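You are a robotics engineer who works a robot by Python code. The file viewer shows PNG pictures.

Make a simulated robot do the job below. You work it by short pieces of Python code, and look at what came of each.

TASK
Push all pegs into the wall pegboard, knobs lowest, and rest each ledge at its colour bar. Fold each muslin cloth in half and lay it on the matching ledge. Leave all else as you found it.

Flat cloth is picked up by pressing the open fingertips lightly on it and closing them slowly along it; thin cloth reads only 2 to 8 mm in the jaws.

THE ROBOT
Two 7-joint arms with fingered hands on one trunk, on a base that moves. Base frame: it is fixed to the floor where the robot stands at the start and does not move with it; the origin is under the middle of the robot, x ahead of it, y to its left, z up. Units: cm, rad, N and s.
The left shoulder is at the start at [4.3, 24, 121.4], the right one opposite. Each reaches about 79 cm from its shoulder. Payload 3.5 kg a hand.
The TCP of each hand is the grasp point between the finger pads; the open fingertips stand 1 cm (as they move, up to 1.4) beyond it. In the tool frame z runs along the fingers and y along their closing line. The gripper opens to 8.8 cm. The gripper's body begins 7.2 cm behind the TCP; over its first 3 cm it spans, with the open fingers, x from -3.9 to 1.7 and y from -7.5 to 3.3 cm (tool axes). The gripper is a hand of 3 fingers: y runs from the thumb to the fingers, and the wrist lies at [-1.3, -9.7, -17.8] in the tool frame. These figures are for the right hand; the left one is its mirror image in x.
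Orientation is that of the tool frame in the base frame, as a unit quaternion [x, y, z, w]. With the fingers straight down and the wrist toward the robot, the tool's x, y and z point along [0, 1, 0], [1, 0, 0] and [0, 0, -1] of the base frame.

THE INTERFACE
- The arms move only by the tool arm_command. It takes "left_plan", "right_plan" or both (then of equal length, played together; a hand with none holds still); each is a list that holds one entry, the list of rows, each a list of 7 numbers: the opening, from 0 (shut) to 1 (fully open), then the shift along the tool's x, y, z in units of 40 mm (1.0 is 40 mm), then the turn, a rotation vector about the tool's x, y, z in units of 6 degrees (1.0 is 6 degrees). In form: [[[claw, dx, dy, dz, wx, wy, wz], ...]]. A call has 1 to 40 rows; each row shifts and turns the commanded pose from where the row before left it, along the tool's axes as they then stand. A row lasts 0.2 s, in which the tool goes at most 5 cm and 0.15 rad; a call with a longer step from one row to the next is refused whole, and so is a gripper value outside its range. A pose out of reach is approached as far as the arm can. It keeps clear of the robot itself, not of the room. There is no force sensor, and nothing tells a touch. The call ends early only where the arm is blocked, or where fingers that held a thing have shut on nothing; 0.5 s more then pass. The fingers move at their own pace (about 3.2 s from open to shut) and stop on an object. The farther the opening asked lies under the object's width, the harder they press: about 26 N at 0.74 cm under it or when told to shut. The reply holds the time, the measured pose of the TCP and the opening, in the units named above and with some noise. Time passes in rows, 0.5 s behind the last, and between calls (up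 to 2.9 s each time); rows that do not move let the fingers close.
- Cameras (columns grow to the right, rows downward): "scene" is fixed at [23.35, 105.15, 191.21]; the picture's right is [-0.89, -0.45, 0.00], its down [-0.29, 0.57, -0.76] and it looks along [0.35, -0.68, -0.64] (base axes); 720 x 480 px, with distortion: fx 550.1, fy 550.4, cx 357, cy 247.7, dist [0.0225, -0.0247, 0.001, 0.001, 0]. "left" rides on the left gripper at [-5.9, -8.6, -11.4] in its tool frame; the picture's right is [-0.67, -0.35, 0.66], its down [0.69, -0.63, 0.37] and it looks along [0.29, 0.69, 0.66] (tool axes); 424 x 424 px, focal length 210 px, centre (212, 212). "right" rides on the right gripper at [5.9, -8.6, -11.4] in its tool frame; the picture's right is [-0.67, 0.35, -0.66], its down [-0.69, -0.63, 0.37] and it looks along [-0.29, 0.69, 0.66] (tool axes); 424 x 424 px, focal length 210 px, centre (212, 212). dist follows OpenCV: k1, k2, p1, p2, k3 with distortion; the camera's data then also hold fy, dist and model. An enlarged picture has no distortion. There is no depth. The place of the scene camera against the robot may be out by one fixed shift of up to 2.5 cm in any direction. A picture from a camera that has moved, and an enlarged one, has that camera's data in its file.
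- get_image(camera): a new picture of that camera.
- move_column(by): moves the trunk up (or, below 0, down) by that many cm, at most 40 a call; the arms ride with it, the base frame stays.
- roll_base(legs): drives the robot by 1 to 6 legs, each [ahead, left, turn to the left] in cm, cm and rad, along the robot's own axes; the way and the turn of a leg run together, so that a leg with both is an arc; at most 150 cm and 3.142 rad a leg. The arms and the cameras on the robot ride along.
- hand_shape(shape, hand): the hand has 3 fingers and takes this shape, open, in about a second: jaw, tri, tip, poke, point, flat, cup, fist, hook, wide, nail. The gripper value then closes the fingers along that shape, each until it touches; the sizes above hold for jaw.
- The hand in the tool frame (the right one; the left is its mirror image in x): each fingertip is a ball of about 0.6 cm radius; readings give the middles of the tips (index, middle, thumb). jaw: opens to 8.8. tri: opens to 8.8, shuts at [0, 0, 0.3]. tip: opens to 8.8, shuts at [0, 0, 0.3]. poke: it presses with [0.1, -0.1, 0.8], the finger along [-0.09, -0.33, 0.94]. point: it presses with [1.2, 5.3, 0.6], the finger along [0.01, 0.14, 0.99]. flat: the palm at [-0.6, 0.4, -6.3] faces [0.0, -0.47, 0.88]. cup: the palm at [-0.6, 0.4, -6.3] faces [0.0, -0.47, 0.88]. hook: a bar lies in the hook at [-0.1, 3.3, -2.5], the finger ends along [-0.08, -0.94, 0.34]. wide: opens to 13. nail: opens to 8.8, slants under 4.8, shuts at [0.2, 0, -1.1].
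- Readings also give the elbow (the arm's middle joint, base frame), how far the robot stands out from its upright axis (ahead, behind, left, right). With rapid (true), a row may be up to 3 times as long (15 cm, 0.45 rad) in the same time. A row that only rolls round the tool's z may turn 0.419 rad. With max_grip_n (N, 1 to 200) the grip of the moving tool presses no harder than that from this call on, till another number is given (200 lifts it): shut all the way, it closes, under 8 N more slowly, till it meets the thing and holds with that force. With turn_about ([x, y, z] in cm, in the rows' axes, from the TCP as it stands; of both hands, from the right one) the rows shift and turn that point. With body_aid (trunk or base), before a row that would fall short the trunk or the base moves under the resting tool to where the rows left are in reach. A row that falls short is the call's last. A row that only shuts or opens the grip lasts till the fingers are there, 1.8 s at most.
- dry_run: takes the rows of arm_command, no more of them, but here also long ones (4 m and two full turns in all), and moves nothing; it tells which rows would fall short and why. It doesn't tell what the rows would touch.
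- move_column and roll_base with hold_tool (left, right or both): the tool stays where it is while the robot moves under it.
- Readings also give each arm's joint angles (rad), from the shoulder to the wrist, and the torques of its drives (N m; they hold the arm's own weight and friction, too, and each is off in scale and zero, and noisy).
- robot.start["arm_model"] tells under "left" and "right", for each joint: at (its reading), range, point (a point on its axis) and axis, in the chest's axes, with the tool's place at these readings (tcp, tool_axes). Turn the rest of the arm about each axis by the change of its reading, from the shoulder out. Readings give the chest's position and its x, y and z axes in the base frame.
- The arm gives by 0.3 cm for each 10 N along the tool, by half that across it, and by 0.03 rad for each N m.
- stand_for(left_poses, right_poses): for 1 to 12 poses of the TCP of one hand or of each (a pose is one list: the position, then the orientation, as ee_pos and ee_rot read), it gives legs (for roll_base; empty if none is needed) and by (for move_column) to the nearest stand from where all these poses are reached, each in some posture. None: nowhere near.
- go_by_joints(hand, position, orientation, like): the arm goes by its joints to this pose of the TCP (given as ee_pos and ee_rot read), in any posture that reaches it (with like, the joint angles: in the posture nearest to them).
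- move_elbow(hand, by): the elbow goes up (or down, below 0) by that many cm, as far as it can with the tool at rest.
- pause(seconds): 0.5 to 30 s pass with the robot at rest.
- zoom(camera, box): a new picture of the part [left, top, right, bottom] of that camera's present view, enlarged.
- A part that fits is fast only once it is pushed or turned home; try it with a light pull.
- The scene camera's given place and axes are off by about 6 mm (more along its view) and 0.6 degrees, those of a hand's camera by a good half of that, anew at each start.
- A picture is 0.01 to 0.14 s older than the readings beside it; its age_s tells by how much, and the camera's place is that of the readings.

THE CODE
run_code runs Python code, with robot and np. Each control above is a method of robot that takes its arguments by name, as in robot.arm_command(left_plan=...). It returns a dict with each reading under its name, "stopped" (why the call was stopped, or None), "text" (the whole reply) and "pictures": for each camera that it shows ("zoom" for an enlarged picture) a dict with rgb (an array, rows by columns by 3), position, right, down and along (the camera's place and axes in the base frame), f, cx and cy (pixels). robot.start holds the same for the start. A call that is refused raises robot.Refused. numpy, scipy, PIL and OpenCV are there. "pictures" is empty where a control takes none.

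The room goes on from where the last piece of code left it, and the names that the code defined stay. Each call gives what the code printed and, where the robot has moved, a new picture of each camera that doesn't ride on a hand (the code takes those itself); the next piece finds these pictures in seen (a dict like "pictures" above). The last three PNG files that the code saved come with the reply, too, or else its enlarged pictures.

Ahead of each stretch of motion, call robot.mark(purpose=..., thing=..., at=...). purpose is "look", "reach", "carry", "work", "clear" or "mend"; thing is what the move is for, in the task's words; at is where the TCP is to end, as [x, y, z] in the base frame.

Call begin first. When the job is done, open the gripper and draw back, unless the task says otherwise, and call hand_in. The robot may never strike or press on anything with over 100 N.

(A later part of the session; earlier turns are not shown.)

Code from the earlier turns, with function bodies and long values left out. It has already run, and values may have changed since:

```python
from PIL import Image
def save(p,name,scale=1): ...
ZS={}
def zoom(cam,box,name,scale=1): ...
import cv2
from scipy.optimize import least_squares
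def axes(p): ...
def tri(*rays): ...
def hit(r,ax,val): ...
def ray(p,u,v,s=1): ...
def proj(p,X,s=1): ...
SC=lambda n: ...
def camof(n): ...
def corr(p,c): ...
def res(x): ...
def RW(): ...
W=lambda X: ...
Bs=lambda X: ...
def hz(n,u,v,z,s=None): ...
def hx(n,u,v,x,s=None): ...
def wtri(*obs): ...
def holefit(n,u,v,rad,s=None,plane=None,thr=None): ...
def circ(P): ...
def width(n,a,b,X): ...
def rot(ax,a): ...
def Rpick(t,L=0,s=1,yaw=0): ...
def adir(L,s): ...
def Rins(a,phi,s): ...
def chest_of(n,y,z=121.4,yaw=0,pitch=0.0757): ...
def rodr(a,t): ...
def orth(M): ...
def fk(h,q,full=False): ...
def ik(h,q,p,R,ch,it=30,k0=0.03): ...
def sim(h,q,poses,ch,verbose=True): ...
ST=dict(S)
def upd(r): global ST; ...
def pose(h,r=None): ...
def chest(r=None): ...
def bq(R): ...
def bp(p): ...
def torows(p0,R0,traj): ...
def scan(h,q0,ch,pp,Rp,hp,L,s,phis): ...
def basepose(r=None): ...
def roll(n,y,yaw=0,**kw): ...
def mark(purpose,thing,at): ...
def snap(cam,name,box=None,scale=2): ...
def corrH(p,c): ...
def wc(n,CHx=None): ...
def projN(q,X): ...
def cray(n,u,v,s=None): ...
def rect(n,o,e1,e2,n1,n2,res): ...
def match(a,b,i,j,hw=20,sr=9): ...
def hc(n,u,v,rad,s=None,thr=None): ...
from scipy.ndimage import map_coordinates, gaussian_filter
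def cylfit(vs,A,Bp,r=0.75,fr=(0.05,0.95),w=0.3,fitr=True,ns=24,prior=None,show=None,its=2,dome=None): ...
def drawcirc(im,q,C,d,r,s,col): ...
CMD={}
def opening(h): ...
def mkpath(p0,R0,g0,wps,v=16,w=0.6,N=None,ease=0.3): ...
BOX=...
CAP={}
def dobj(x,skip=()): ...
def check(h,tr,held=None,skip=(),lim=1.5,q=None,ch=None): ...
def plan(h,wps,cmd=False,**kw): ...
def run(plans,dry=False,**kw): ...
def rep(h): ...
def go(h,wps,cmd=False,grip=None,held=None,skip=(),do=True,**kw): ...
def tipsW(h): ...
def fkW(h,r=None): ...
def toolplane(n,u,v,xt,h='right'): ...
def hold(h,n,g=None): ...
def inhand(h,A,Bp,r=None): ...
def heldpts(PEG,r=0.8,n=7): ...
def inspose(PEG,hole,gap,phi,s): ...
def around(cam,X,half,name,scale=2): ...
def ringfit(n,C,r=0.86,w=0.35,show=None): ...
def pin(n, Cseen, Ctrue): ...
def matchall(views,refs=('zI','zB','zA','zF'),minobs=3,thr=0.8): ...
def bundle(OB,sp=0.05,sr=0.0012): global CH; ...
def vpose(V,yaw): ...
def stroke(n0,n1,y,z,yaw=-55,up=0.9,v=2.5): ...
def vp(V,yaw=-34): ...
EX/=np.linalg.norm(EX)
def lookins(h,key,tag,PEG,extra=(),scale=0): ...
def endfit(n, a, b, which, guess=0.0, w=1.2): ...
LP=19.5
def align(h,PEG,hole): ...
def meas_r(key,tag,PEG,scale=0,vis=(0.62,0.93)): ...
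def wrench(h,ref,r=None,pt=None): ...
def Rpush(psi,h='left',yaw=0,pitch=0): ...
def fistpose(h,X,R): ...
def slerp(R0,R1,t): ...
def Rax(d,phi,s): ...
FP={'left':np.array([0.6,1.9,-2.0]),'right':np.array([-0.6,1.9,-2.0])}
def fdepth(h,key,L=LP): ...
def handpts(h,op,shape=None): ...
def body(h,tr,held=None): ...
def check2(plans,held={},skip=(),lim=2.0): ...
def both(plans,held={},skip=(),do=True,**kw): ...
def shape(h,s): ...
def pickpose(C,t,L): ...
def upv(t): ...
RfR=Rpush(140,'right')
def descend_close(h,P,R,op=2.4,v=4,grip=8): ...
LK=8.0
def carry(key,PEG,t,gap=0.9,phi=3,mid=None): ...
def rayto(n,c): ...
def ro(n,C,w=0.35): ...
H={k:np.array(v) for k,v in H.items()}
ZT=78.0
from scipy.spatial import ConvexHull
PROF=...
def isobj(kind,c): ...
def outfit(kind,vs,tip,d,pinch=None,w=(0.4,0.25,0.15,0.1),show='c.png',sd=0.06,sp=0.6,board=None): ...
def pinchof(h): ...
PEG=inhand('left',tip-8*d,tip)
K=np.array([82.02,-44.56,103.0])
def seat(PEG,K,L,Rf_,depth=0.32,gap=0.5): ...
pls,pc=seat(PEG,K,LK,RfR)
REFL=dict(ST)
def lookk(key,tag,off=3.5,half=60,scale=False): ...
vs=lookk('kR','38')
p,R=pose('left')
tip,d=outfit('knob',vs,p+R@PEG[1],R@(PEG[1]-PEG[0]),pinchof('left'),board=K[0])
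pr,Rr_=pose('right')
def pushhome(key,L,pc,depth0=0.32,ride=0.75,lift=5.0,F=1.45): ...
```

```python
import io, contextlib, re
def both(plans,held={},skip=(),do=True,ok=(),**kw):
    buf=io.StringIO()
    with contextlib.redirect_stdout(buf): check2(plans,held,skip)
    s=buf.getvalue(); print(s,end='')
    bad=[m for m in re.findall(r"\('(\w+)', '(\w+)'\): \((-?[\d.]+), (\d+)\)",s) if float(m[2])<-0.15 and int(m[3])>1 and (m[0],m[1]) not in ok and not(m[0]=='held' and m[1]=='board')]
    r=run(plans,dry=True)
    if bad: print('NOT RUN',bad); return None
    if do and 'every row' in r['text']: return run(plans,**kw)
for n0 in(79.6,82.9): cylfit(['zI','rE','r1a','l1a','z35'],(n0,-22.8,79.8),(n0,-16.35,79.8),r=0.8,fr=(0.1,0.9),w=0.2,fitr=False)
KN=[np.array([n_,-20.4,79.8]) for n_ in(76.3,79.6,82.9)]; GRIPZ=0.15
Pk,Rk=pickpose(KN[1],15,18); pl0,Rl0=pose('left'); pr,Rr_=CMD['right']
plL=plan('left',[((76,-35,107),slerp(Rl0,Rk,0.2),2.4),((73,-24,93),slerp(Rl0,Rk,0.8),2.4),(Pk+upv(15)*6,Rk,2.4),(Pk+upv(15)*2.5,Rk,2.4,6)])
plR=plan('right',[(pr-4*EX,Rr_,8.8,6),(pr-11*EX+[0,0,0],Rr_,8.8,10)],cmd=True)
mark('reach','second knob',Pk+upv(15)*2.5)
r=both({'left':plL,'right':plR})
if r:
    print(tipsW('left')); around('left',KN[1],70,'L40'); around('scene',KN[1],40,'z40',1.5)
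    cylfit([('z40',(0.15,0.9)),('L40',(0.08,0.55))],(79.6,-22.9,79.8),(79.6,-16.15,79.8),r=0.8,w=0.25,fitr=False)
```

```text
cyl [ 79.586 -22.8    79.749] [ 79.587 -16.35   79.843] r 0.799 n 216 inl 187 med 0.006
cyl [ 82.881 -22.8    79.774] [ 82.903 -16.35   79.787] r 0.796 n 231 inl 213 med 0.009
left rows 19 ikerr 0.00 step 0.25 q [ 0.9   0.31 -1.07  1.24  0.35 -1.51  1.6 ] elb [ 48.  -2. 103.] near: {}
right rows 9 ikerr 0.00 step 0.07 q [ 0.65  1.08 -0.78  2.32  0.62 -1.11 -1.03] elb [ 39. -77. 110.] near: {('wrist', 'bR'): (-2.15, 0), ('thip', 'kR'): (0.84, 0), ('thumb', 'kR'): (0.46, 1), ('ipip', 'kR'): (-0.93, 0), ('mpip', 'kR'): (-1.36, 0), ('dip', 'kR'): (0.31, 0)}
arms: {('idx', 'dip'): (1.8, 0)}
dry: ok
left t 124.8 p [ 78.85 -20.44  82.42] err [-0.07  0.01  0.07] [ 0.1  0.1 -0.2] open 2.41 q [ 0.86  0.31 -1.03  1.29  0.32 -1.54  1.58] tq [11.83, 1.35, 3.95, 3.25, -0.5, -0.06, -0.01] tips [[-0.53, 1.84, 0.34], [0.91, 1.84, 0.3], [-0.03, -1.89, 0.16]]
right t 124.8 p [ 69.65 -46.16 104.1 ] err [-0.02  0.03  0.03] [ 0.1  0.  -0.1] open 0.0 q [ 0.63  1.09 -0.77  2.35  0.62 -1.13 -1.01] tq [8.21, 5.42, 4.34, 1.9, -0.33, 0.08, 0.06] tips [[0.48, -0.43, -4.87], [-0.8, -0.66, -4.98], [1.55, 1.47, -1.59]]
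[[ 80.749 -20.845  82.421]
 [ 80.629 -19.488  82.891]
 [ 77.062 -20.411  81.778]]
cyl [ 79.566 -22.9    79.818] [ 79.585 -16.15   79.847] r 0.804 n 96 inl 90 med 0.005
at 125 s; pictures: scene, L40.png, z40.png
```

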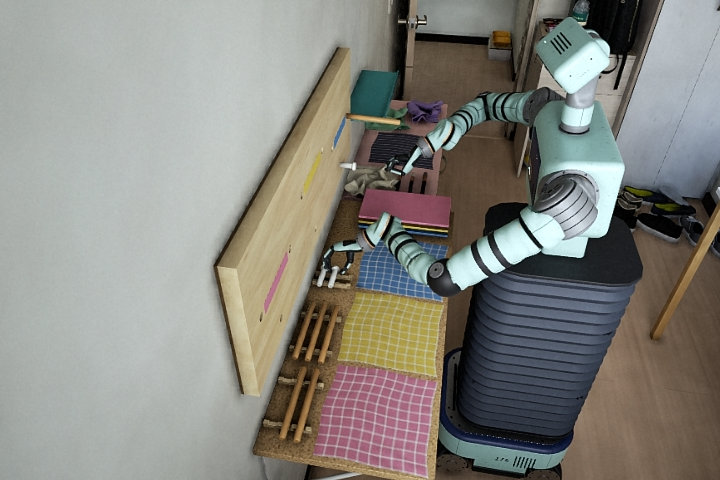

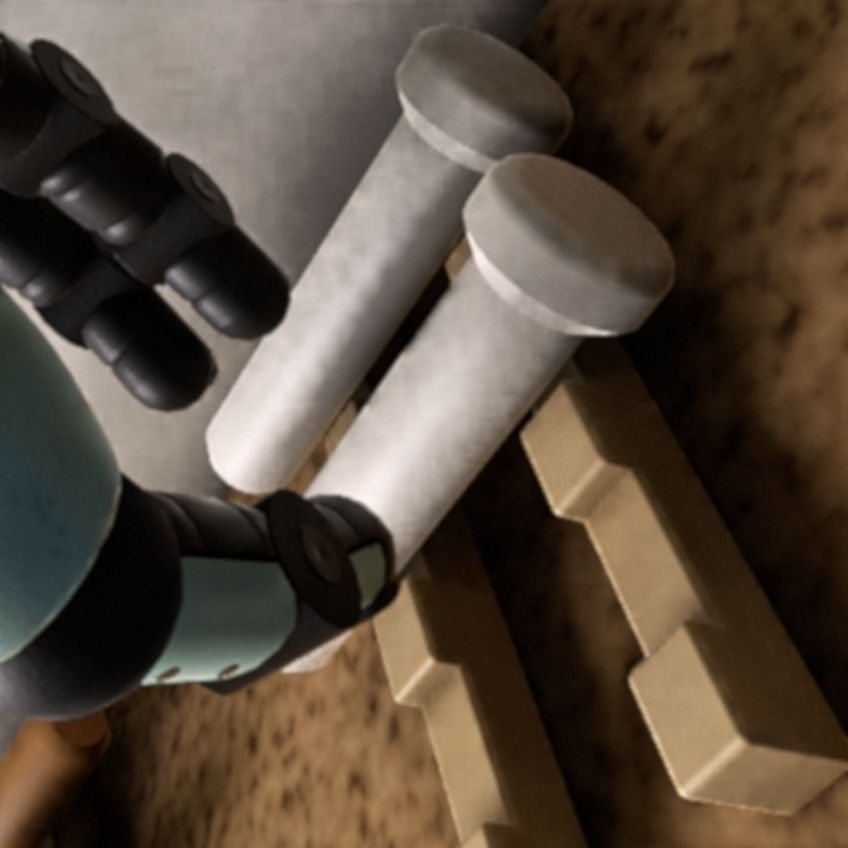

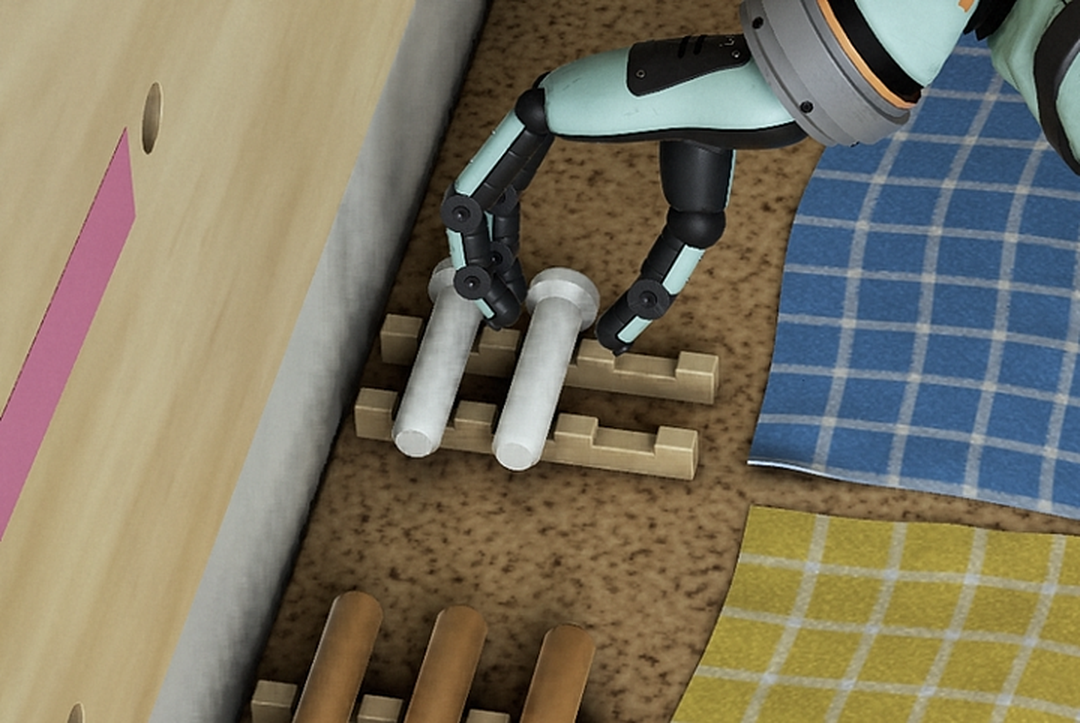

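```python
mark('reach','second knob',Pk)
descend_close('left',Pk,Rk)
around('left',KN[1],70,'L41',0); around('scene',KN[1],40,'z41',0)
tip,d=outfit('knob',['z41','L41'],(79.58,-16.15,79.8),(0,1,0),pinchof('left'),w=(0.3,0.15,0.1),show=None,sp=0.15,sd=0.03)
PEG=inhand('left',tip-8*d,tip); print(PEG)
def follow(plL,target,Rf_,via=(),start=0.5,v=16):
    p0,R0_=pose('right'); tr=mkpath(p0,R0_,1,list(via)+[(target,Rf_,8.8)],v=v); n=max(int(len(plL[2])*start),len(plL[2])-len(tr))
    return p0,R0_,[(p0,R0_,1.)]*n+tr
if 1.0<opening('left')<1.6:
    plL,pi_=carry('kM',PEG,15)
    plR=follow(plL,fistpose('right',H['kM']-13.5*EX,RfR)[0],RfR)
    mark('carry','second knob',pi_)
    r=both({'left':plL,'right':plR},held={'left':heldpts(PEG,1.0)},max_grip_n=8)
    if r:
        K=H['kM']; vs=lookk('kM','42'); p,R=pose('left')
        tip,d=outfit('knob',vs,p+R@PEG[1],R@(PEG[1]-PEG[0]),pinchof('left')); print('offset',tip-K,inhand('left',tip-8*d,tip))
        for n in vs: ringfit(n,K,w=0.25)
```

```text
left t 127.6 p [ 79.55 -20.49  79.91] err [-0.01 -0.04 -0.03] [-0.3  0.1  0.3] open 1.18 q [ 0.87  0.27 -1.06  1.16  0.27 -1.44  1.6 ] tq [12.55, 0.88, 3.58, 3.23, -0.39, -0.15, 0.01] tips [[-0.48, 1.12, 0.37], [0.82, 1.16, 0.4], [-0.02, -1.21, 0.2]]
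[[ 80.766 -20.823  79.717]
 [ 80.701 -19.576  80.082]
 [ 78.435 -20.453  79.408]]
fit knob tip [ 79.48  -16.025  79.796] dir [-0.019  1.    -0.025] sd [0.01 0.01 0.02] {'z41': 146, 'L41': 65} inl 0.89
(array([-3.345,  0.076, -1.143]), array([ 4.22 , -0.07 ,  1.453]))
left rows 21 ikerr 0.00 step 0.34 q [ 1.24  1.04 -1.07  1.51  2.21 -1.08 -0.85] elb [ 49.  14. 120.] near: {('held', 'board'): (0.13, 20)}
right rows 22 ikerr 0.00 step 0.11 q [ 1.06  0.06 -1.05  1.66  0.46 -1.6  -0.79] elb [ 50. -48. 105.] near: {}
arms: {}
dry: ok
left t 133.1 p [ 76.73 -13.01 103.03] err [-0.05  0.05 -0.01] [-0.2 -0.2  0.2] open 1.04 q [ 1.23  1.04 -1.04  1.53  2.18 -1.08 -0.82] tq [13.3, 5.26, 6.57, 0.42, 0.23, 0.25, -0.03] tips [[-0.51, 0.98, 0.38], [0.86, 1.05, 0.29], [0.02, -1.33, 0.21]]
right t 133.1 p [ 70.61 -14.65 104.13] err [-0.03  0.06  0.02] [0.  0.1 0.1] open 0.0 q [ 1.05  0.06 -1.04  1.68  0.46 -1.61 -0.79] tq [11.42, -0.89, 3.7, 2.95, -0.43, -0.04, 0.03] tips [[0.48, -0.43, -4.87], [-0.8, -0.66, -4.98], [1.55, 1.47, -1.59]]
fit knob tip [ 81.123 -12.858 103.111] dir [ 1.    -0.002  0.021] sd [0.01 0.02 0.02] {'z42': 144, 'L42': 90, 'R42': 63} inl 0.72
offset [-1.017  0.212  0.071] (array([-3.434, -0.119, -1.113]), array([ 4.175, -0.208,  1.356]))
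ring z42 [ 82.14  -13.05  103.044] r 0.851 42 36
ring L42 [ 82.14 -13.04 102.98] r 0.856 39 40
ring R42 [ 82.14  -12.963 103.163] r 1.020 41 31
at 133 s; pictures: scene, c.png
```

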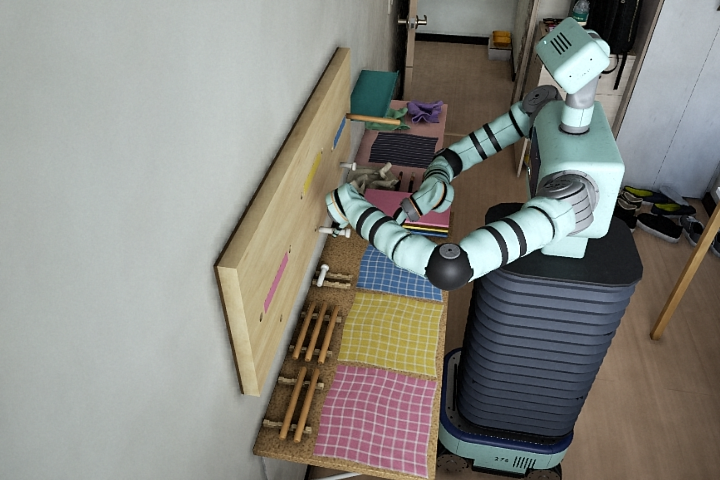

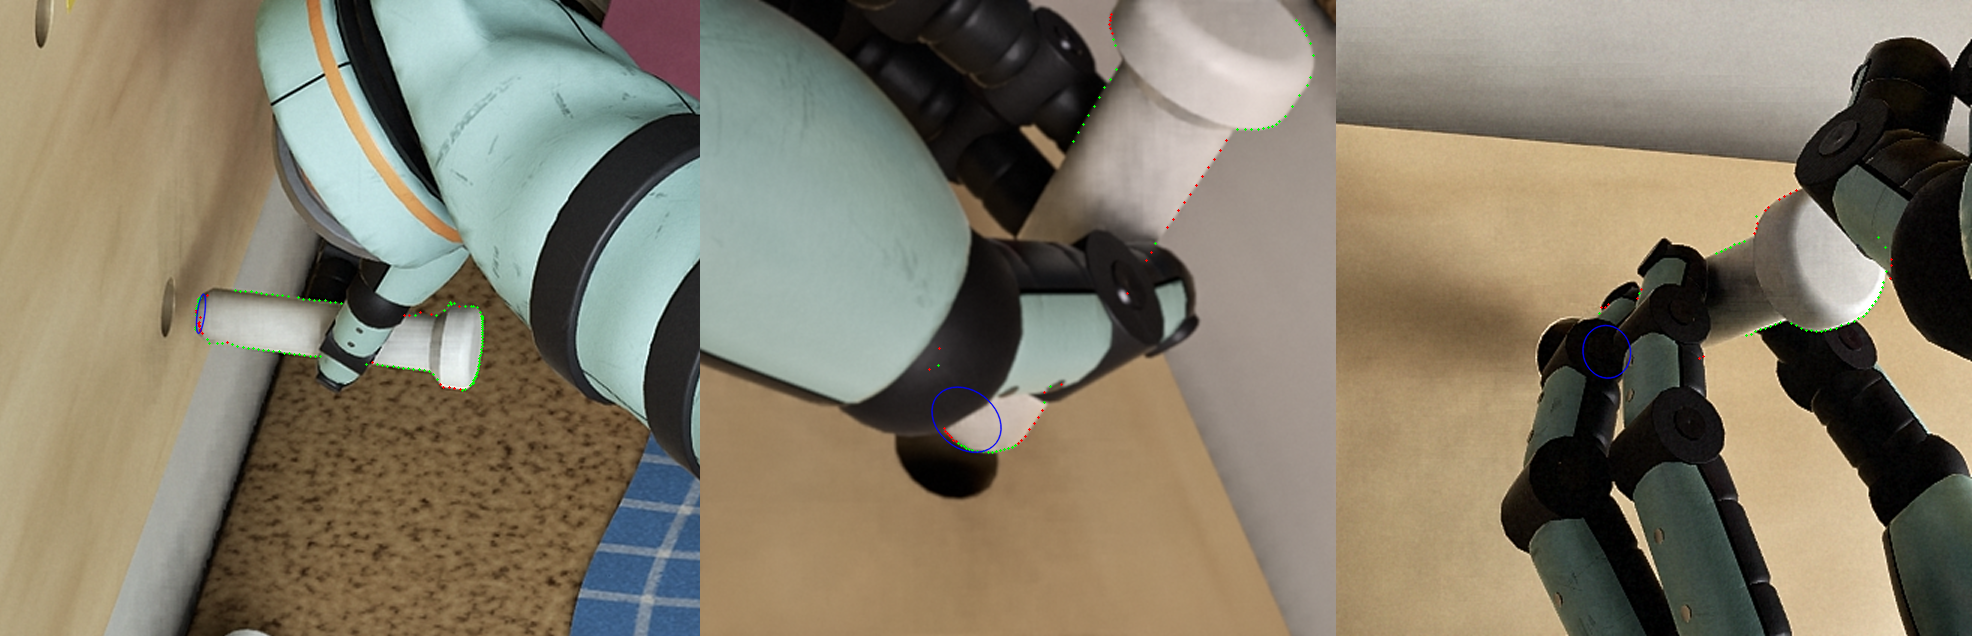

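```python
PEG=inhand('left',tip-8*d,tip); K=np.array([82.14,-13.05,103.03])
def seatpush(key,K,PEG,kind,thing,tag,Rf_,lift=5.0,off=3.5,half=60,use=(0,1)):
    L=LK if kind=='knob' else LP
    pls,pc=seat(PEG,K,L,Rf_); mark('work',thing,pls['left'][2][-1][0]); ref=dict(ST)
    r=both(pls,held={'left':heldpts(PEG,0.8)},max_grip_n=8,ok=[('held','mpip'),('held','ipip')])
    if not r: return
    vs=lookk(key,tag,off,half); p,R=pose('left')
    tip,d=outfit(kind,[vs[i] for i in use],p+R@PEG[1],R@(PEG[1]-PEG[0]),pinchof('left'),board=K[0],w=(0.3,0.15,0.1),sp=0.2,sd=0.03); o=tip-K; pr,Rr_=pose('right'); fo=pr+Rr_@FP['right']-(tip-L*d)
    print('offset',o,'F',wrench('left',ref)[0],'fist',fo)
    if o[0]>0.12 and np.linalg.norm(o[1:])<0.17 and np.linalg.norm(fo[1:])<0.3:
        mark('work',thing,pc+2.9*EX); r=pushhome(key,L,pc,lift=lift)
        if r: CAP[key]=(H[key]-(L-3.2)*EX,H[key],1.25 if kind=='knob' else 0.8)
    return pc
pc=seatpush('kM',K,PEG,'knob','second knob','43',RfR)
```

```text
left rows 7 ikerr 0.00 step 0.02 q [ 1.24  0.98 -1.03  1.42  2.22 -1.14 -0.84] elb [ 50.  13. 119.] near: {('held', 'board'): (-0.8, 5)}
right rows 6 ikerr 0.00 step 0.06 q [ 1.17  0.1  -1.06  1.49  0.48 -1.4  -0.84] elb [ 52. -48. 108.] near: {}
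arms: {('held', 'mpip'): (0.0, 4), ('held', 'ipip'): (0.2, 4), ('held', 'thumb'): (0.9, 4), ('held', 'thip'): (1.4, 6), ('idip', 'thip'): (1.6, 4), ('held', 'dip'): (1.6, 5)}
dry: ok
left t 134.8 p [ 78.06 -13.22 103.05] err [-0.01 -0.02  0.01] [ 0.1 -0.2 -0.5] open 1.15 q [ 1.25  0.99 -1.04  1.44  2.23 -1.13 -0.85] tq [14.08, 5.42, 6.57, 0.49, 0.1, 0.44, -0.03] tips [[-0.51, 0.98, 0.38], [0.86, 1.05, 0.29], [-0.01, -1.33, 0.2]]
right t 134.8 p [ 75.92 -14.75 104.08] err [-0.04 -0.04 -0.02] [-0.   0.1  0.1] open 0.0 q [ 1.14  0.09 -1.03  1.51  0.47 -1.41 -0.87] tq [12.5, 0.58, 4.37, 3.05, -0.32, 0.0, 0.05] tips [[0.48, -0.43, -4.87], [-0.8, -0.66, -4.98], [1.55, 1.47, -1.59]]
fit knob tip [ 82.422 -12.919 103.112] dir [0.999 0.037 0.017] sd [0.02 0.04 0.04] {'z43': 97, 'L43': 91} inl 0.77
offset [0.282 0.131 0.082] F [ 1.4 -0.3  0.1] fist [-0.512  0.148  0.031]
left rows 16 ikerr 0.00 step 0.03 q [ 1.31  0.98 -0.98  1.38  2.27 -1.26 -0.77] elb [ 50.  12. 121.] near: {}
right rows 19 ikerr 0.00 step 0.03 q [ 1.28  0.12 -1.1   1.29  0.52 -1.19 -0.88] elb [ 54. -47. 111.] near: {}
arms: {('idip', 'thip'): (0.4, 10), ('idx', 'thumb'): (0.9, 7), ('ipip', 'thip'): (1.1, 10), ('idx', 'thip'): (1.2, 12), ('idip', 'thumb'): (1.3, 10), ('ipip', 'dip'): (1.4, 7)}
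dry: ok
left t 140.8 p [ 78.85 -13.27 108.  ] err [ 0.03 -0.07 -0.04] [-0.  -0.3 -0.5] open 2.81 q [ 1.34  0.98 -1.02  1.36  2.3  -1.25 -0.8 ] tq [13.97, 4.43, 5.88, 0.45, 0.17, 0.29, -0.04] tips [[-0.51, 1.94, 0.32], [1.03, 2.03, 0.31], [0.02, -2.12, 0.34]]
right t 140.8 p [ 79.41 -14.45 104.18] err [-1.38  0.27  0.08] [0.  0.4 1.4] open 0.0 q [ 1.22  0.1  -1.03  1.34  0.5  -1.23 -0.96] tq [15.58, 10.73, 8.55, -3.33, -3.07, -1.51, -0.08] tips [[0.48, -0.43, -4.87], [-0.81, -0.52, -4.75], [1.55, 1.47, -1.59]]
F [23.7 -2.3  2.7] depth 3.22
at 141 s; pictures: scene, c.png
```

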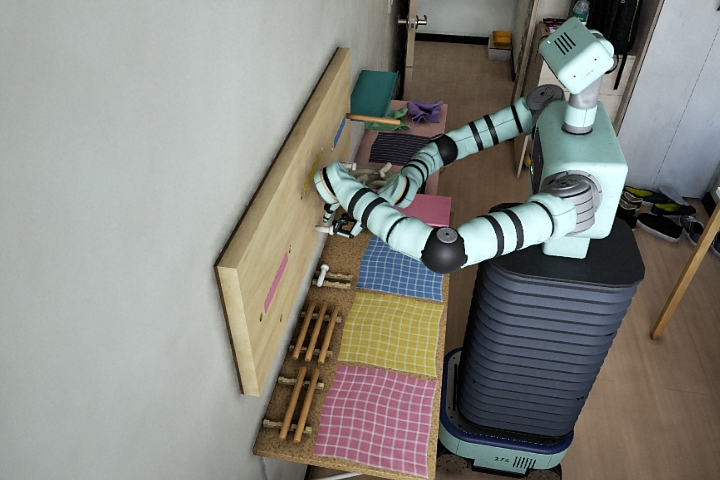

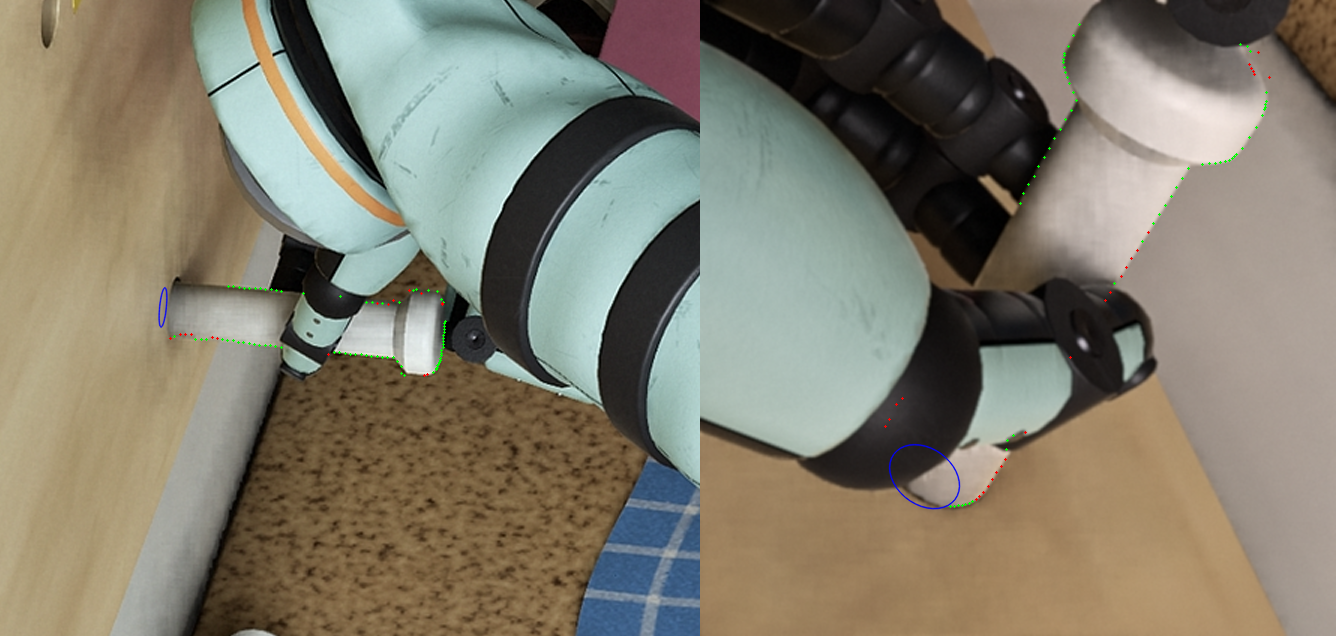

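```python
snap('scene','zR',[250,290,370,460],0)
RP={}
for nm,n0,y0 in[('B1',76.3,10.7),('B2',79.6,10.5),('B3',82.9,10.5),('A1',76.6,32.6),('A2',80.0,32.6)]:
    tip,d=outfit('peg',['zA','L27','L1'] if nm[0]=='B' else ['zA','L27','L0'],(n0,y0,79.8),(0,1,0),w=(0.4,0.25,0.12),show=None,sp=0.4,sd=0.01); RP[nm]=(tip,d)
print('rails',[hz('zA',u,v,79.4) for u,v in[(675,115),(635,261),(599,398),(548,584)]])
ql=np.array(ST['left_joint angles']); ch=chest()
for L in(5,12):
  for phi in(3,20):
    print('L',L,'phi',phi)
    q=sim('left',ql,[('p',(76.3,-1,80),Rpick(10,L,1))],ch,False)
    for k in('bL','yR','yL'): sim('left',q,[(k,H[k]-[11,0,0],Rins(adir(L,1),phi,1))],ch)
sim('left',ql,[('B3',(82.9,-1,80),Rpick(32,10,1))],ch)
```

```text
fit peg tip [76.263 10.931 79.87 ] dir [ 0.004  1.    -0.004] sd [0.01 0.01 0.02] {'zA': 314, 'L27': 314, 'L1': 156} inl 0.77
fit peg tip [79.694 10.714 79.857] dir [ 0.005  1.    -0.005] sd [0.01 0.01 0.02] {'zA': 315, 'L27': 287, 'L1': 129} inl 0.76
fit peg tip [83.001 10.701 79.836] dir [0.003 1.    0.001] sd [0.01 0.01 0.02] {'zA': 322, 'L27': 254, 'L1': 109} inl 0.78
fit peg tip [76.734 32.694 79.85 ] dir [0.003 1.    0.001] sd [0.01 0.01 0.02] {'zA': 328, 'L27': 227, 'L0': 40} inl 0.77
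fit peg tip [80.035 32.7   79.84 ] dir [ 0.003  1.    -0.001] sd [0.01 0.01 0.02] {'zA': 330, 'L27': 230, 'L0': 18} inl 0.75
rails [array([74.146, -5.505, 79.4  ]), array([74.213,  6.484, 79.4  ]), array([74.182, 16.476, 79.4  ]), array([74.257, 28.468, 79.4  ])]
L 5 phi 3
bL       [ 1.59  0.57 -1.03  1.34  2.2  -1.37 -0.15] err 0.00 step 0.16 elbow [ 55.  -1. 125.]
yR       [ 1.61  0.87 -0.99  1.43  2.46 -1.53 -0.22] err 0.00 step 0.20 elbow [ 52.   7. 128.]
yL       [ 1.47  1.25 -0.96  1.34  2.8  -1.8  -0.51] err 0.00 step 0.33 elbow [ 45.  17. 128.]
L 5 phi 20
bL       [ 1.47  0.68 -1.04  1.45  2.27 -1.02 -0.41] err 0.00 step 0.21 elbow [ 54.   3. 122.]
yR       [ 1.46  0.96 -0.93  1.51  2.55 -1.25 -0.46] err 0.00 step 0.27 elbow [ 51.  11. 125.]
yL       [ 1.22  1.21 -0.67  1.3   2.86 -1.77 -0.59] err 1.27 step 0.52 elbow [ 45.  18. 123.]
L 12 phi 3
bL       [ 1.57  0.61 -1.03  1.46  2.04 -1.29 -0.13] err 0.00 step 0.15 elbow [ 55.   0. 124.]
yR       [ 1.59  0.92 -0.98  1.55  2.33 -1.42 -0.24] err 0.00 step 0.20 elbow [ 52.   9. 128.]
yL       [ 1.46  1.32 -0.97  1.46  2.71 -1.62 -0.63] err 0.00 step 0.33 elbow [ 43.  18. 128.]
L 12 phi 20
bL       [ 1.49  0.74 -1.09  1.57  2.11 -0.87 -0.37] err 0.00 step 0.22 elbow [ 54.   5. 123.]
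yR       [ 1.46  1.03 -0.96  1.62  2.43 -1.09 -0.5 ] err 0.00 step 0.27 elbow [ 50.  12. 126.]
yL       [ 1.23  1.33 -0.77  1.43  2.86 -1.53 -0.78] err 0.24 step 0.56 elbow [ 42.  19. 125.]
B3       [ 0.43  0.28 -0.2   1.19 -0.38 -0.49  0.89] err 0.00 step 0.39 elbow [37.  2. 95.]
at 141 s; pictures: 285_zoom.png
```

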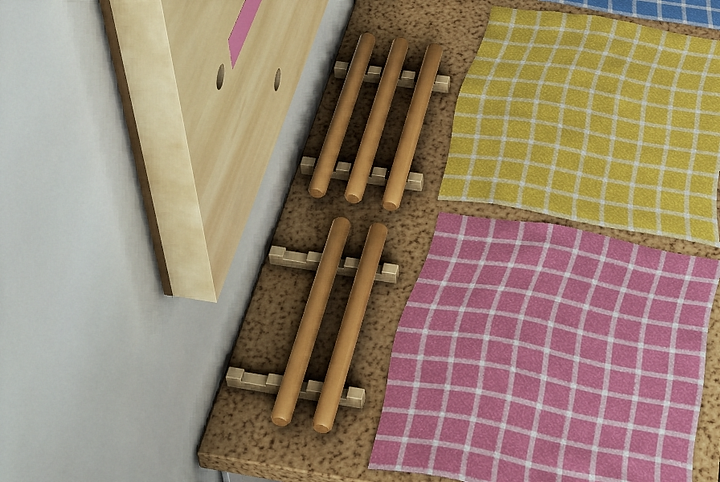

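```python
def pegC(nm,s=10.8): tip,d=RP[nm]; return tip-s*d-[0,0,0.03]
C=pegC('B1'); Pk,Rk=pickpose(C,10,12); pl0,Rl0=pose('left'); pr,Rr_=CMD['right']
plL=plan('left',[((73,-6,106),slerp(Rl0,Rk,0.2),2.4),((72,-1,93),slerp(Rl0,Rk,0.8),2.4),(Pk+upv(10)*6,Rk,2.4),(Pk+upv(10)*2.5,Rk,2.4,6)])
RfR2=Rpush(150,'right'); pw,_=fistpose('right',(61,-40,102),RfR2)
plR=plan('right',[(pr-4*EX,Rr_,8.8,7),(pr-12*EX+[0,-6,0],Rr_,8.8),(pw,RfR2,8.8)],cmd=True)
mark('reach','second peg',Pk+upv(10)*2.5)
r=both({'left':plL,'right':plR})
if r:
    print(tipsW('left')); snap('left','L44'); around('scene',C,55,'z44',1.5)
    outfit('peg',['z44','L44'],*RP['B1'],w=(0.3,0.15,0.1),show=None,sp=0.2,sd=0.01)
```

```text
left rows 19 ikerr 0.00 step 0.26 q [ 0.75  0.92 -1.06  1.59  0.52 -1.13  1.45] elb [ 42.  15. 108.] near: {}
right rows 15 ikerr 0.00 step 0.17 q [ 0.68  0.9  -0.94  2.51  0.63 -1.65 -0.88] elb [ 42. -73. 107.] near: {('thip', 'kM'): (0.84, 1), ('thumb', 'kM'): (0.45, 1), ('ipip', 'kM'): (-0.94, 0), ('mpip', 'kM'): (-1.36, 0), ('dip', 'kM'): (0.32, 0)}
arms: {('idx', 'dip'): (1.4, 0)}
dry: ok
left t 145.7 p [75.5   0.24 82.62] err [-0.26  0.13  0.13] [0.2 0.4 0.1] open 2.59 q [ 0.75  0.96 -1.08  1.64  0.53 -1.16  1.48] tq [10.89, 6.18, 5.31, 1.87, -0.26, -0.04, -0.06] tips [[-0.54, 1.83, 0.33], [1.06, 1.8, 0.32], [-0.01, -1.94, 0.18]]
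right t 145.7 p [ 62.94 -41.56 103.32] err [-0.06 -0.09 -0.03] [-0.1 -0.1 -0. ] open 0.0 q [ 0.21  0.32 -0.46  2.51  0.61 -1.78 -1.59] tq [5.49, 0.85, 1.19, 3.22, -0.18, 0.19, 0.04] tips [[0.48, -0.43, -4.87], [-0.81, -0.52, -4.75], [1.55, 1.47, -1.59]]
[[77.377 -0.22  82.494]
 [77.288  1.341 82.833]
 [73.616  0.261 82.121]]
fit peg tip [76.276 10.943 79.843] dir [0.004 1.    0.002] sd [0.01 0.01 0.01] {'z44': 303, 'L44': 262} inl 0.88
at 146 s; pictures: scene, L44.png, z44.png
```

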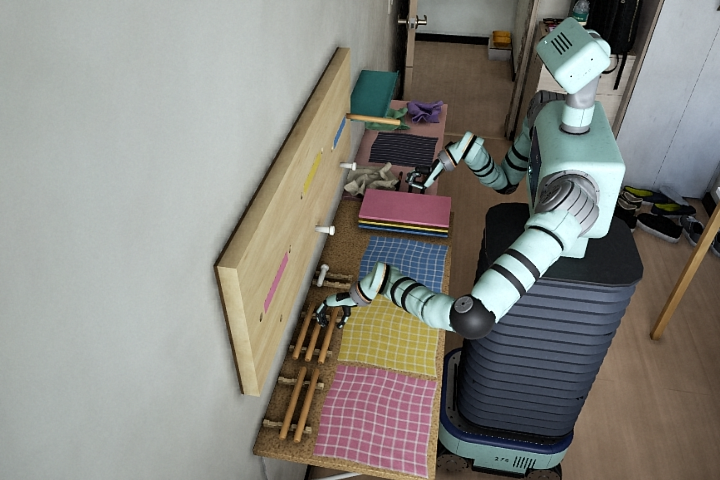

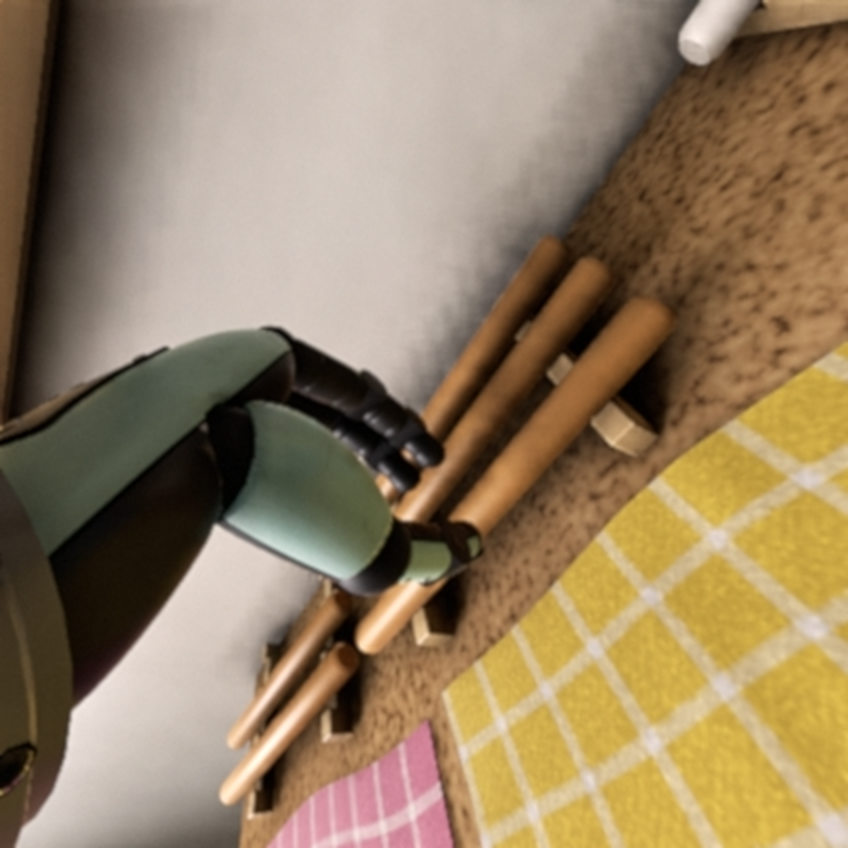

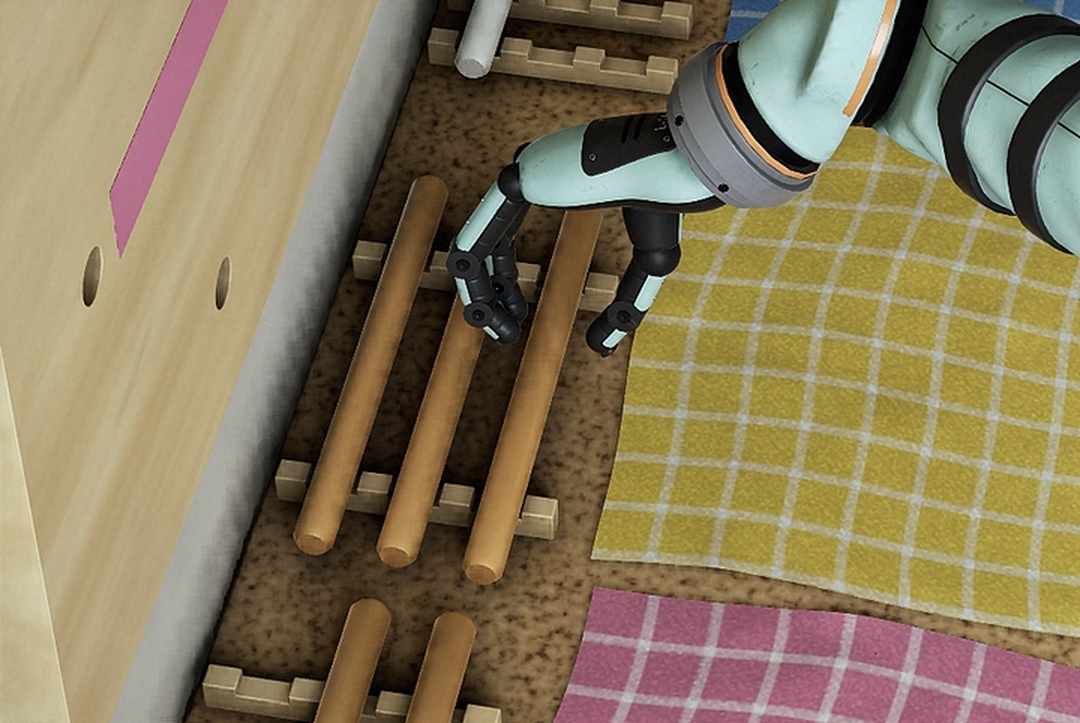

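```python
mark('reach','second peg',Pk)
descend_close('left',Pk,Rk)
def fitheld(nm,tag):
    snap('left','L'+tag,None,0); around('scene',pegC(nm),55,'z'+tag,0)
    tip,d=outfit('peg',['z'+tag,'L'+tag],*RP[nm],pinchof('left'),w=(0.4,0.2,0.1),show=None,sp=0.2,sd=0.02); P=inhand('left',tip-LP*d,tip); print(P); return P
PEG=fitheld('B1','45')
def carryp(key,PEG,t,phi=0,gap=0.9):
    pi_,Ri=inspose(PEG,H[key],gap,phi,1); p0,R0_=pose('left')
    w=[(p0+upv(t)*2.5+[0,0,0.6],R0_,0,7),((min(p0[0]-3,73),p0[1]+0.08*(pi_[1]-p0[1]),p0[2]+10),slerp(R0_,Ri,0.1),0),
       ((66.5,p0[1]+0.62*(pi_[1]-p0[1]),pi_[2]-7),slerp(R0_,Ri,0.65),0),(pi_-[1.5,0,0.2],Ri,0),(pi_,Ri,0,4)]
    return plan('left',w),pi_
plL,pi_=carryp('bL',PEG,10)
tgt=fistpose('right',H['bL']-22.6*EX,RfR2)[0]
plR=follow(plL,tgt,RfR2,via=[(tgt+[-0.8,-3,-4],RfR2,8.8)],start=0.85,v=12)
both({'left':plL,'right':plR},held={'left':heldpts(PEG)},do=False)
```

```text
left t 148.4 p [76.23  0.06 80.  ] err [ 0.04 -0.04 -0.03] [0.3 0.  0.1] open 1.26 q [ 0.74  0.89 -1.09  1.54  0.45 -1.09  1.48] tq [10.42, 6.13, 5.25, 2.25, -0.31, -0.05, -0.02] tips [[-0.47, 1.05, 0.33], [0.89, 1.12, 0.38], [0.01, -1.29, 0.24]]
[[77.339 -0.324 79.766]
 [77.366  1.015 80.015]
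 [75.001  0.124 79.547]]
fit peg tip [76.221 10.919 79.816] dir [ 0.004  1.    -0.001] sd [0.01 0.01 0.01] {'z45': 242, 'L45': 240} inl 0.91
(array([-8.481, -0.128, -1.686]), array([10.568, -0.036,  2.482]))
left rows 22 ikerr 0.00 step 0.18 q [ 1.58  0.59 -1.    1.5   2.01 -1.37 -0.03] elb [ 56.  -0. 124.] near: {('held', 'board'): (0.87, 21)}
right rows 26 ikerr 5.72 step 0.17 q [ 0.55 -0.24 -0.4   2.51  0.89 -2.69 -1.34] elb [ 39. -43.  96.] near: {}
arms: {}
dry: ['right hand would fall short: row 19, 20, 21, 22, 23, 24 (row 19: joint 4 at its end (1 is at the shoulder); short by 0.6 cm and 0.0 rad; the last pose is in reach with the trunk moved by 5.0 cm; with body_aid the robot looks for a place from which the rows are in reach)', 'left fingertips at the last pose, as now bent (base frame): [[77.2, -13.7, 113.9], [78.5, -13.4, 114.2], [76.9, -11.4, 114.1]]', 'right fingertips at the last pose, as now bent (base frame): [[64.8, -18.5, 115.5], [64.5, -17.5, 116.3], [67.9, -17.6, 113.3]]']
at 148 s; pictures: scene, 295_zoom.png
```

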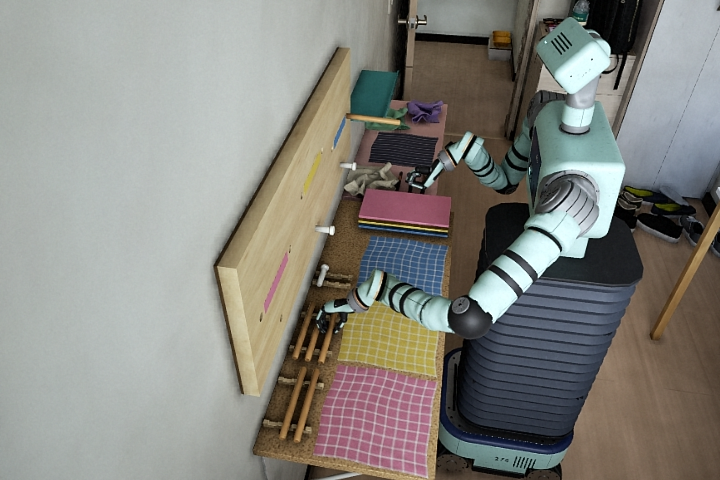

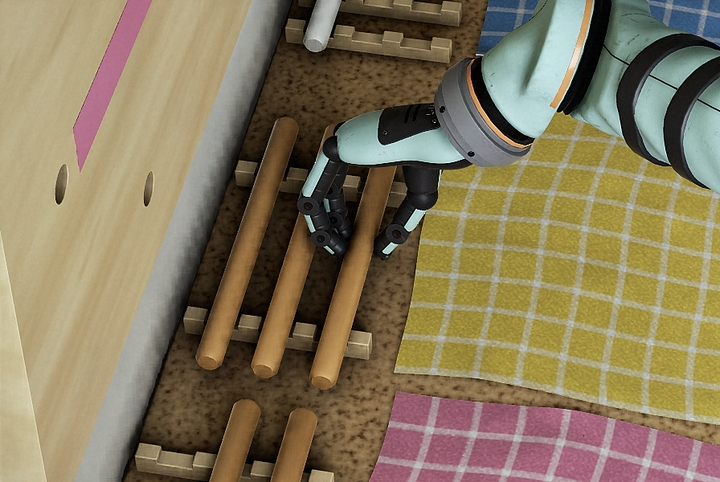

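```python
ql=np.array(ST['left_joint angles']); qr=np.array(ST['right_joint angles']); c0=chest()
for dn,dy in((-4,0),(-3.5,-3)):
    ch=(c0[0]+[dn,dy,0],c0[1]); print(dn,dy)
    sim('left',ql,[('bL',H['bL']-[10,0,0],Rins(adir(12,1),0,1)),('B2',*pickpose(pegC('B2'),14,12)),('yR',H['yR']-[10,0,0],Rins(adir(12,1),0,1)),('B3',*pickpose(pegC('B3'),32,12)),('yL',H['yL']-[10,0,0],Rins(adir(12,1),-8,1)),('k3',*pickpose(KN[2],32,18))],ch)
    for psi in(140,):
        R=Rpush(psi,'right'); sim('right',qr,[(k,*fistpose('right',H[k]-off*EX,R)) for k,off in(('bL',22.6),('bL',15),('yR',22.6),('yL',22.6),('yL',15))],ch)
```

```text
-4 0
bL       [ 1.68  0.53 -1.12  1.17  2.17 -1.31 -0.31] err 0.00 step 0.17 elbow [ 52.  -3. 126.]
B2       [ 0.87  0.73 -1.12  1.17  0.38 -0.86  1.38] err 0.00 step 0.18 elbow [ 43.  10. 107.]
yR       [ 1.75  0.85 -1.19  1.29  2.46 -1.41 -0.42] err 0.00 step 0.24 elbow [ 49.   5. 131.]
B3       [ 0.66  0.48 -0.64  0.97 -0.45 -0.59  1.5 ] err 0.00 step 0.33 elbow [ 39.   5. 100.]
yL       [ 1.79  1.19 -1.4   1.23  2.73 -1.64 -0.73] err 0.00 step 0.55 elbow [ 43.  13. 133.]
k3       [ 1.03  0.07 -1.25  0.57 -0.12 -1.07  1.94] err 0.00 step 0.47 elbow [ 45. -10. 104.]
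bL       [ 0.61 -0.02 -0.32  2.45  0.92 -2.31 -1.31] err 0.12 step 0.15 elbow [ 38. -50.  96.]
bL       [ 0.73  0.12 -0.26  2.18  0.88 -1.99 -1.43] err 0.00 step 0.16 elbow [ 41. -53.  99.]
yR       [ 0.95 -0.18 -0.48  2.16  0.86 -2.45 -1.  ] err 0.00 step 0.12 elbow [ 43. -42. 103.]
yL       [ 1.51 -0.26 -0.79  1.42  0.76 -1.95 -0.69] err 0.00 step 0.16 elbow [ 46. -35. 116.]
yL       [ 1.63 -0.16 -0.84  1.17  0.78 -1.61 -0.84] err 0.00 step 0.17 elbow [ 48. -37. 120.]
-3.5 -3
bL       [ 1.66  0.63 -1.15  1.28  2.21 -1.29 -0.32] err 0.00 step 0.19 elbow [ 52.  -3. 127.]
B2       [ 0.83  0.79 -1.08  1.18  0.38 -0.8   1.33] err 0.00 step 0.18 elbow [ 42.   8. 107.]
yR       [ 1.73  0.93 -1.2   1.34  2.5  -1.41 -0.46] err 0.00 step 0.25 elbow [ 48.   5. 131.]
B3       [ 0.6   0.5  -0.53  0.99 -0.46 -0.51  1.38] err 0.00 step 0.36 elbow [39.  3. 99.]
yL       [ 1.77  1.24 -1.4   1.22  2.76 -1.68 -0.77] err 0.00 step 0.64 elbow [ 43.  11. 133.]
k3       [ 0.95  0.19 -1.17  0.76 -0.17 -1.11  1.89] err 0.00 step 0.48 elbow [ 45.  -9. 103.]
bL       [ 0.62 -0.08 -0.4   2.41  0.8  -2.29 -1.3 ] err 0.00 step 0.16 elbow [ 38. -50.  97.]
bL       [ 0.75  0.07 -0.33  2.16  0.81 -1.99 -1.39] err 0.00 step 0.15 elbow [ 42. -54.  99.]
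yR       [ 0.98 -0.23 -0.53  2.09  0.78 -2.4  -0.99] err 0.00 step 0.11 elbow [ 43. -44. 104.]
yL       [ 1.61 -0.31 -0.81  1.27  0.76 -1.86 -0.67] err 0.00 step 0.18 elbow [ 46. -37. 119.]
yL       [ 1.74 -0.23 -0.88  1.    0.79 -1.51 -0.83] err 0.00 step 0.18 elbow [ 47. -37. 122.]
at 148 s; pictures: none, as the robot has not moved
```

```python
p0,R0_=pose('left'); pi_,Ri=inspose(PEG,H['bL'],0.9,0,1)
mark('carry','second peg',pi_)
r=both({'left':plan('left',[(p0+upv(10)*2.5+[0,0,0.6],R0_,0,7),(p0+[-1,-1,7],R0_,0)])},held={'left':heldpts(PEG)},max_grip_n=8)
n0,y0,_=basepose(); roll(n0-4.3,y0-2)
p0,R0_=pose('left')
plL=plan('left',[((66.5,p0[1]+0.62*(pi_[1]-p0[1]),pi_[2]-8),slerp(R0_,Ri,0.62),0),(pi_-[1.5,0,0.2],Ri,0),(pi_,Ri,0,4)])
tgt=fistpose('right',H['bL']-22.8*EX,RfR)[0]
plR=follow(plL,tgt,RfR,via=[(tgt+[-0.5,-2,-4],RfR,8.8)],start=0.75,v=12)
r=both({'left':plL,'right':plR},held={'left':heldpts(PEG)},max_grip_n=8)
def lookp(key,tag):
    K=H[key]
    around('left',K-[4,0,0],65,'L'+tag,0); around('right',K-[12,0,0],75,'R'+tag,0); around('scene',K-[9,0,0],42,'z'+tag,0); return ['z'+tag,'L'+tag,'R'+tag,'L'+tag+'_f']
def measp(key,tag,PEG):
    K=H[key]; vs=lookp(key,tag); p,R=pose('left')
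    tip,d=outfit('peg',vs,p+R@PEG[1],R@(PEG[1]-PEG[0]),pinchof('left'),w=(0.5,0.3,0.15,0.1),sd=0.04); P=inhand('left',tip-LP*d,tip); print('offset',tip-K,P)
    for n in vs[:3]: ringfit(n,K,w=0.25)
    return P
if r: PEG2=measp('bL','46',PEG)
```

```text
left rows 5 ikerr 0.00 step 0.09 q [ 0.79  0.99 -1.04  1.75  0.64 -1.28  1.49] elb [ 43.  16. 110.] near: {}
arms: {}
dry: ok
left t 149.8 p [75.26 -0.9  87.  ] err [0.03 0.03 0.  ] [-0.  -0.   0.1] open 1.26 q [ 0.78  1.   -1.04  1.77  0.64 -1.29  1.5 ] tq [10.41, 5.53, 5.41, 1.71, -0.41, -0.02, 0.0] tips [[-0.61, 1.02, 0.32], [0.89, 1.12, 0.38], [0.01, -1.29, 0.24]]
roll None [ 16.467 -31.511   0.006] t 151.3
left rows 19 ikerr 0.00 step 0.18 q [ 1.58  0.57 -0.99  1.3   2.09 -1.4  -0.22] elb [ 51.  -3. 124.] near: {('held', 'board'): (0.87, 18)}
right rows 22 ikerr 0.00 step 0.10 q [ 0.64 -0.01 -0.38  2.4   0.86 -2.26 -1.27] elb [ 38. -52.  97.] near: {}
arms: {}
dry: ok
left t 156.6 p [ 70.5  -34.64 114.07] err [ 0.2   0.05 -0.1 ] [-0.   0.   0.1] open 1.33 q [ 1.58  0.58 -0.98  1.33  2.07 -1.4  -0.19] tq [15.07, 3.44, 5.91, 0.35, 0.1, 0.29, -0.03] tips [[-0.53, 1.01, 0.3], [1.05, 1.17, 0.34], [-0.14, -1.35, 0.22]]
right t 156.6 p [ 61.52 -36.12 114.98] err [ 0.26  0.1  -0.09] [-0.1 -0.  -0.1] open 0.0 q [ 0.76  0.24 -0.5   2.42  0.98 -2.23 -1.  ] tq [9.18, 0.48, 2.05, 1.63, -0.23, 0.05, 0.03] tips [[0.48, -0.43, -4.87], [-0.81, -0.52, -4.75], [1.55, 1.47, -1.59]]
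fit peg tip [ 81.264 -34.09  113.622] dir [ 0.999  0.037 -0.029] sd [0.01 0.01 0.01] {'z46': 204, 'L46': 128, 'R46': 170, 'L46_f': 263} inl 0.78
offset [-0.796  0.52  -0.378] (array([-8.49 ,  0.115, -1.982]), array([10.423, -0.479,  2.732]))
ring z46 [ 82.06  -34.604 113.989] r 0.858 35 27
ring L46 [ 82.06  -34.512 113.983] r 0.845 50 51
ring R46 [ 82.06  -34.59  114.007] r 0.848 51 50
at 157 s; pictures: scene
```

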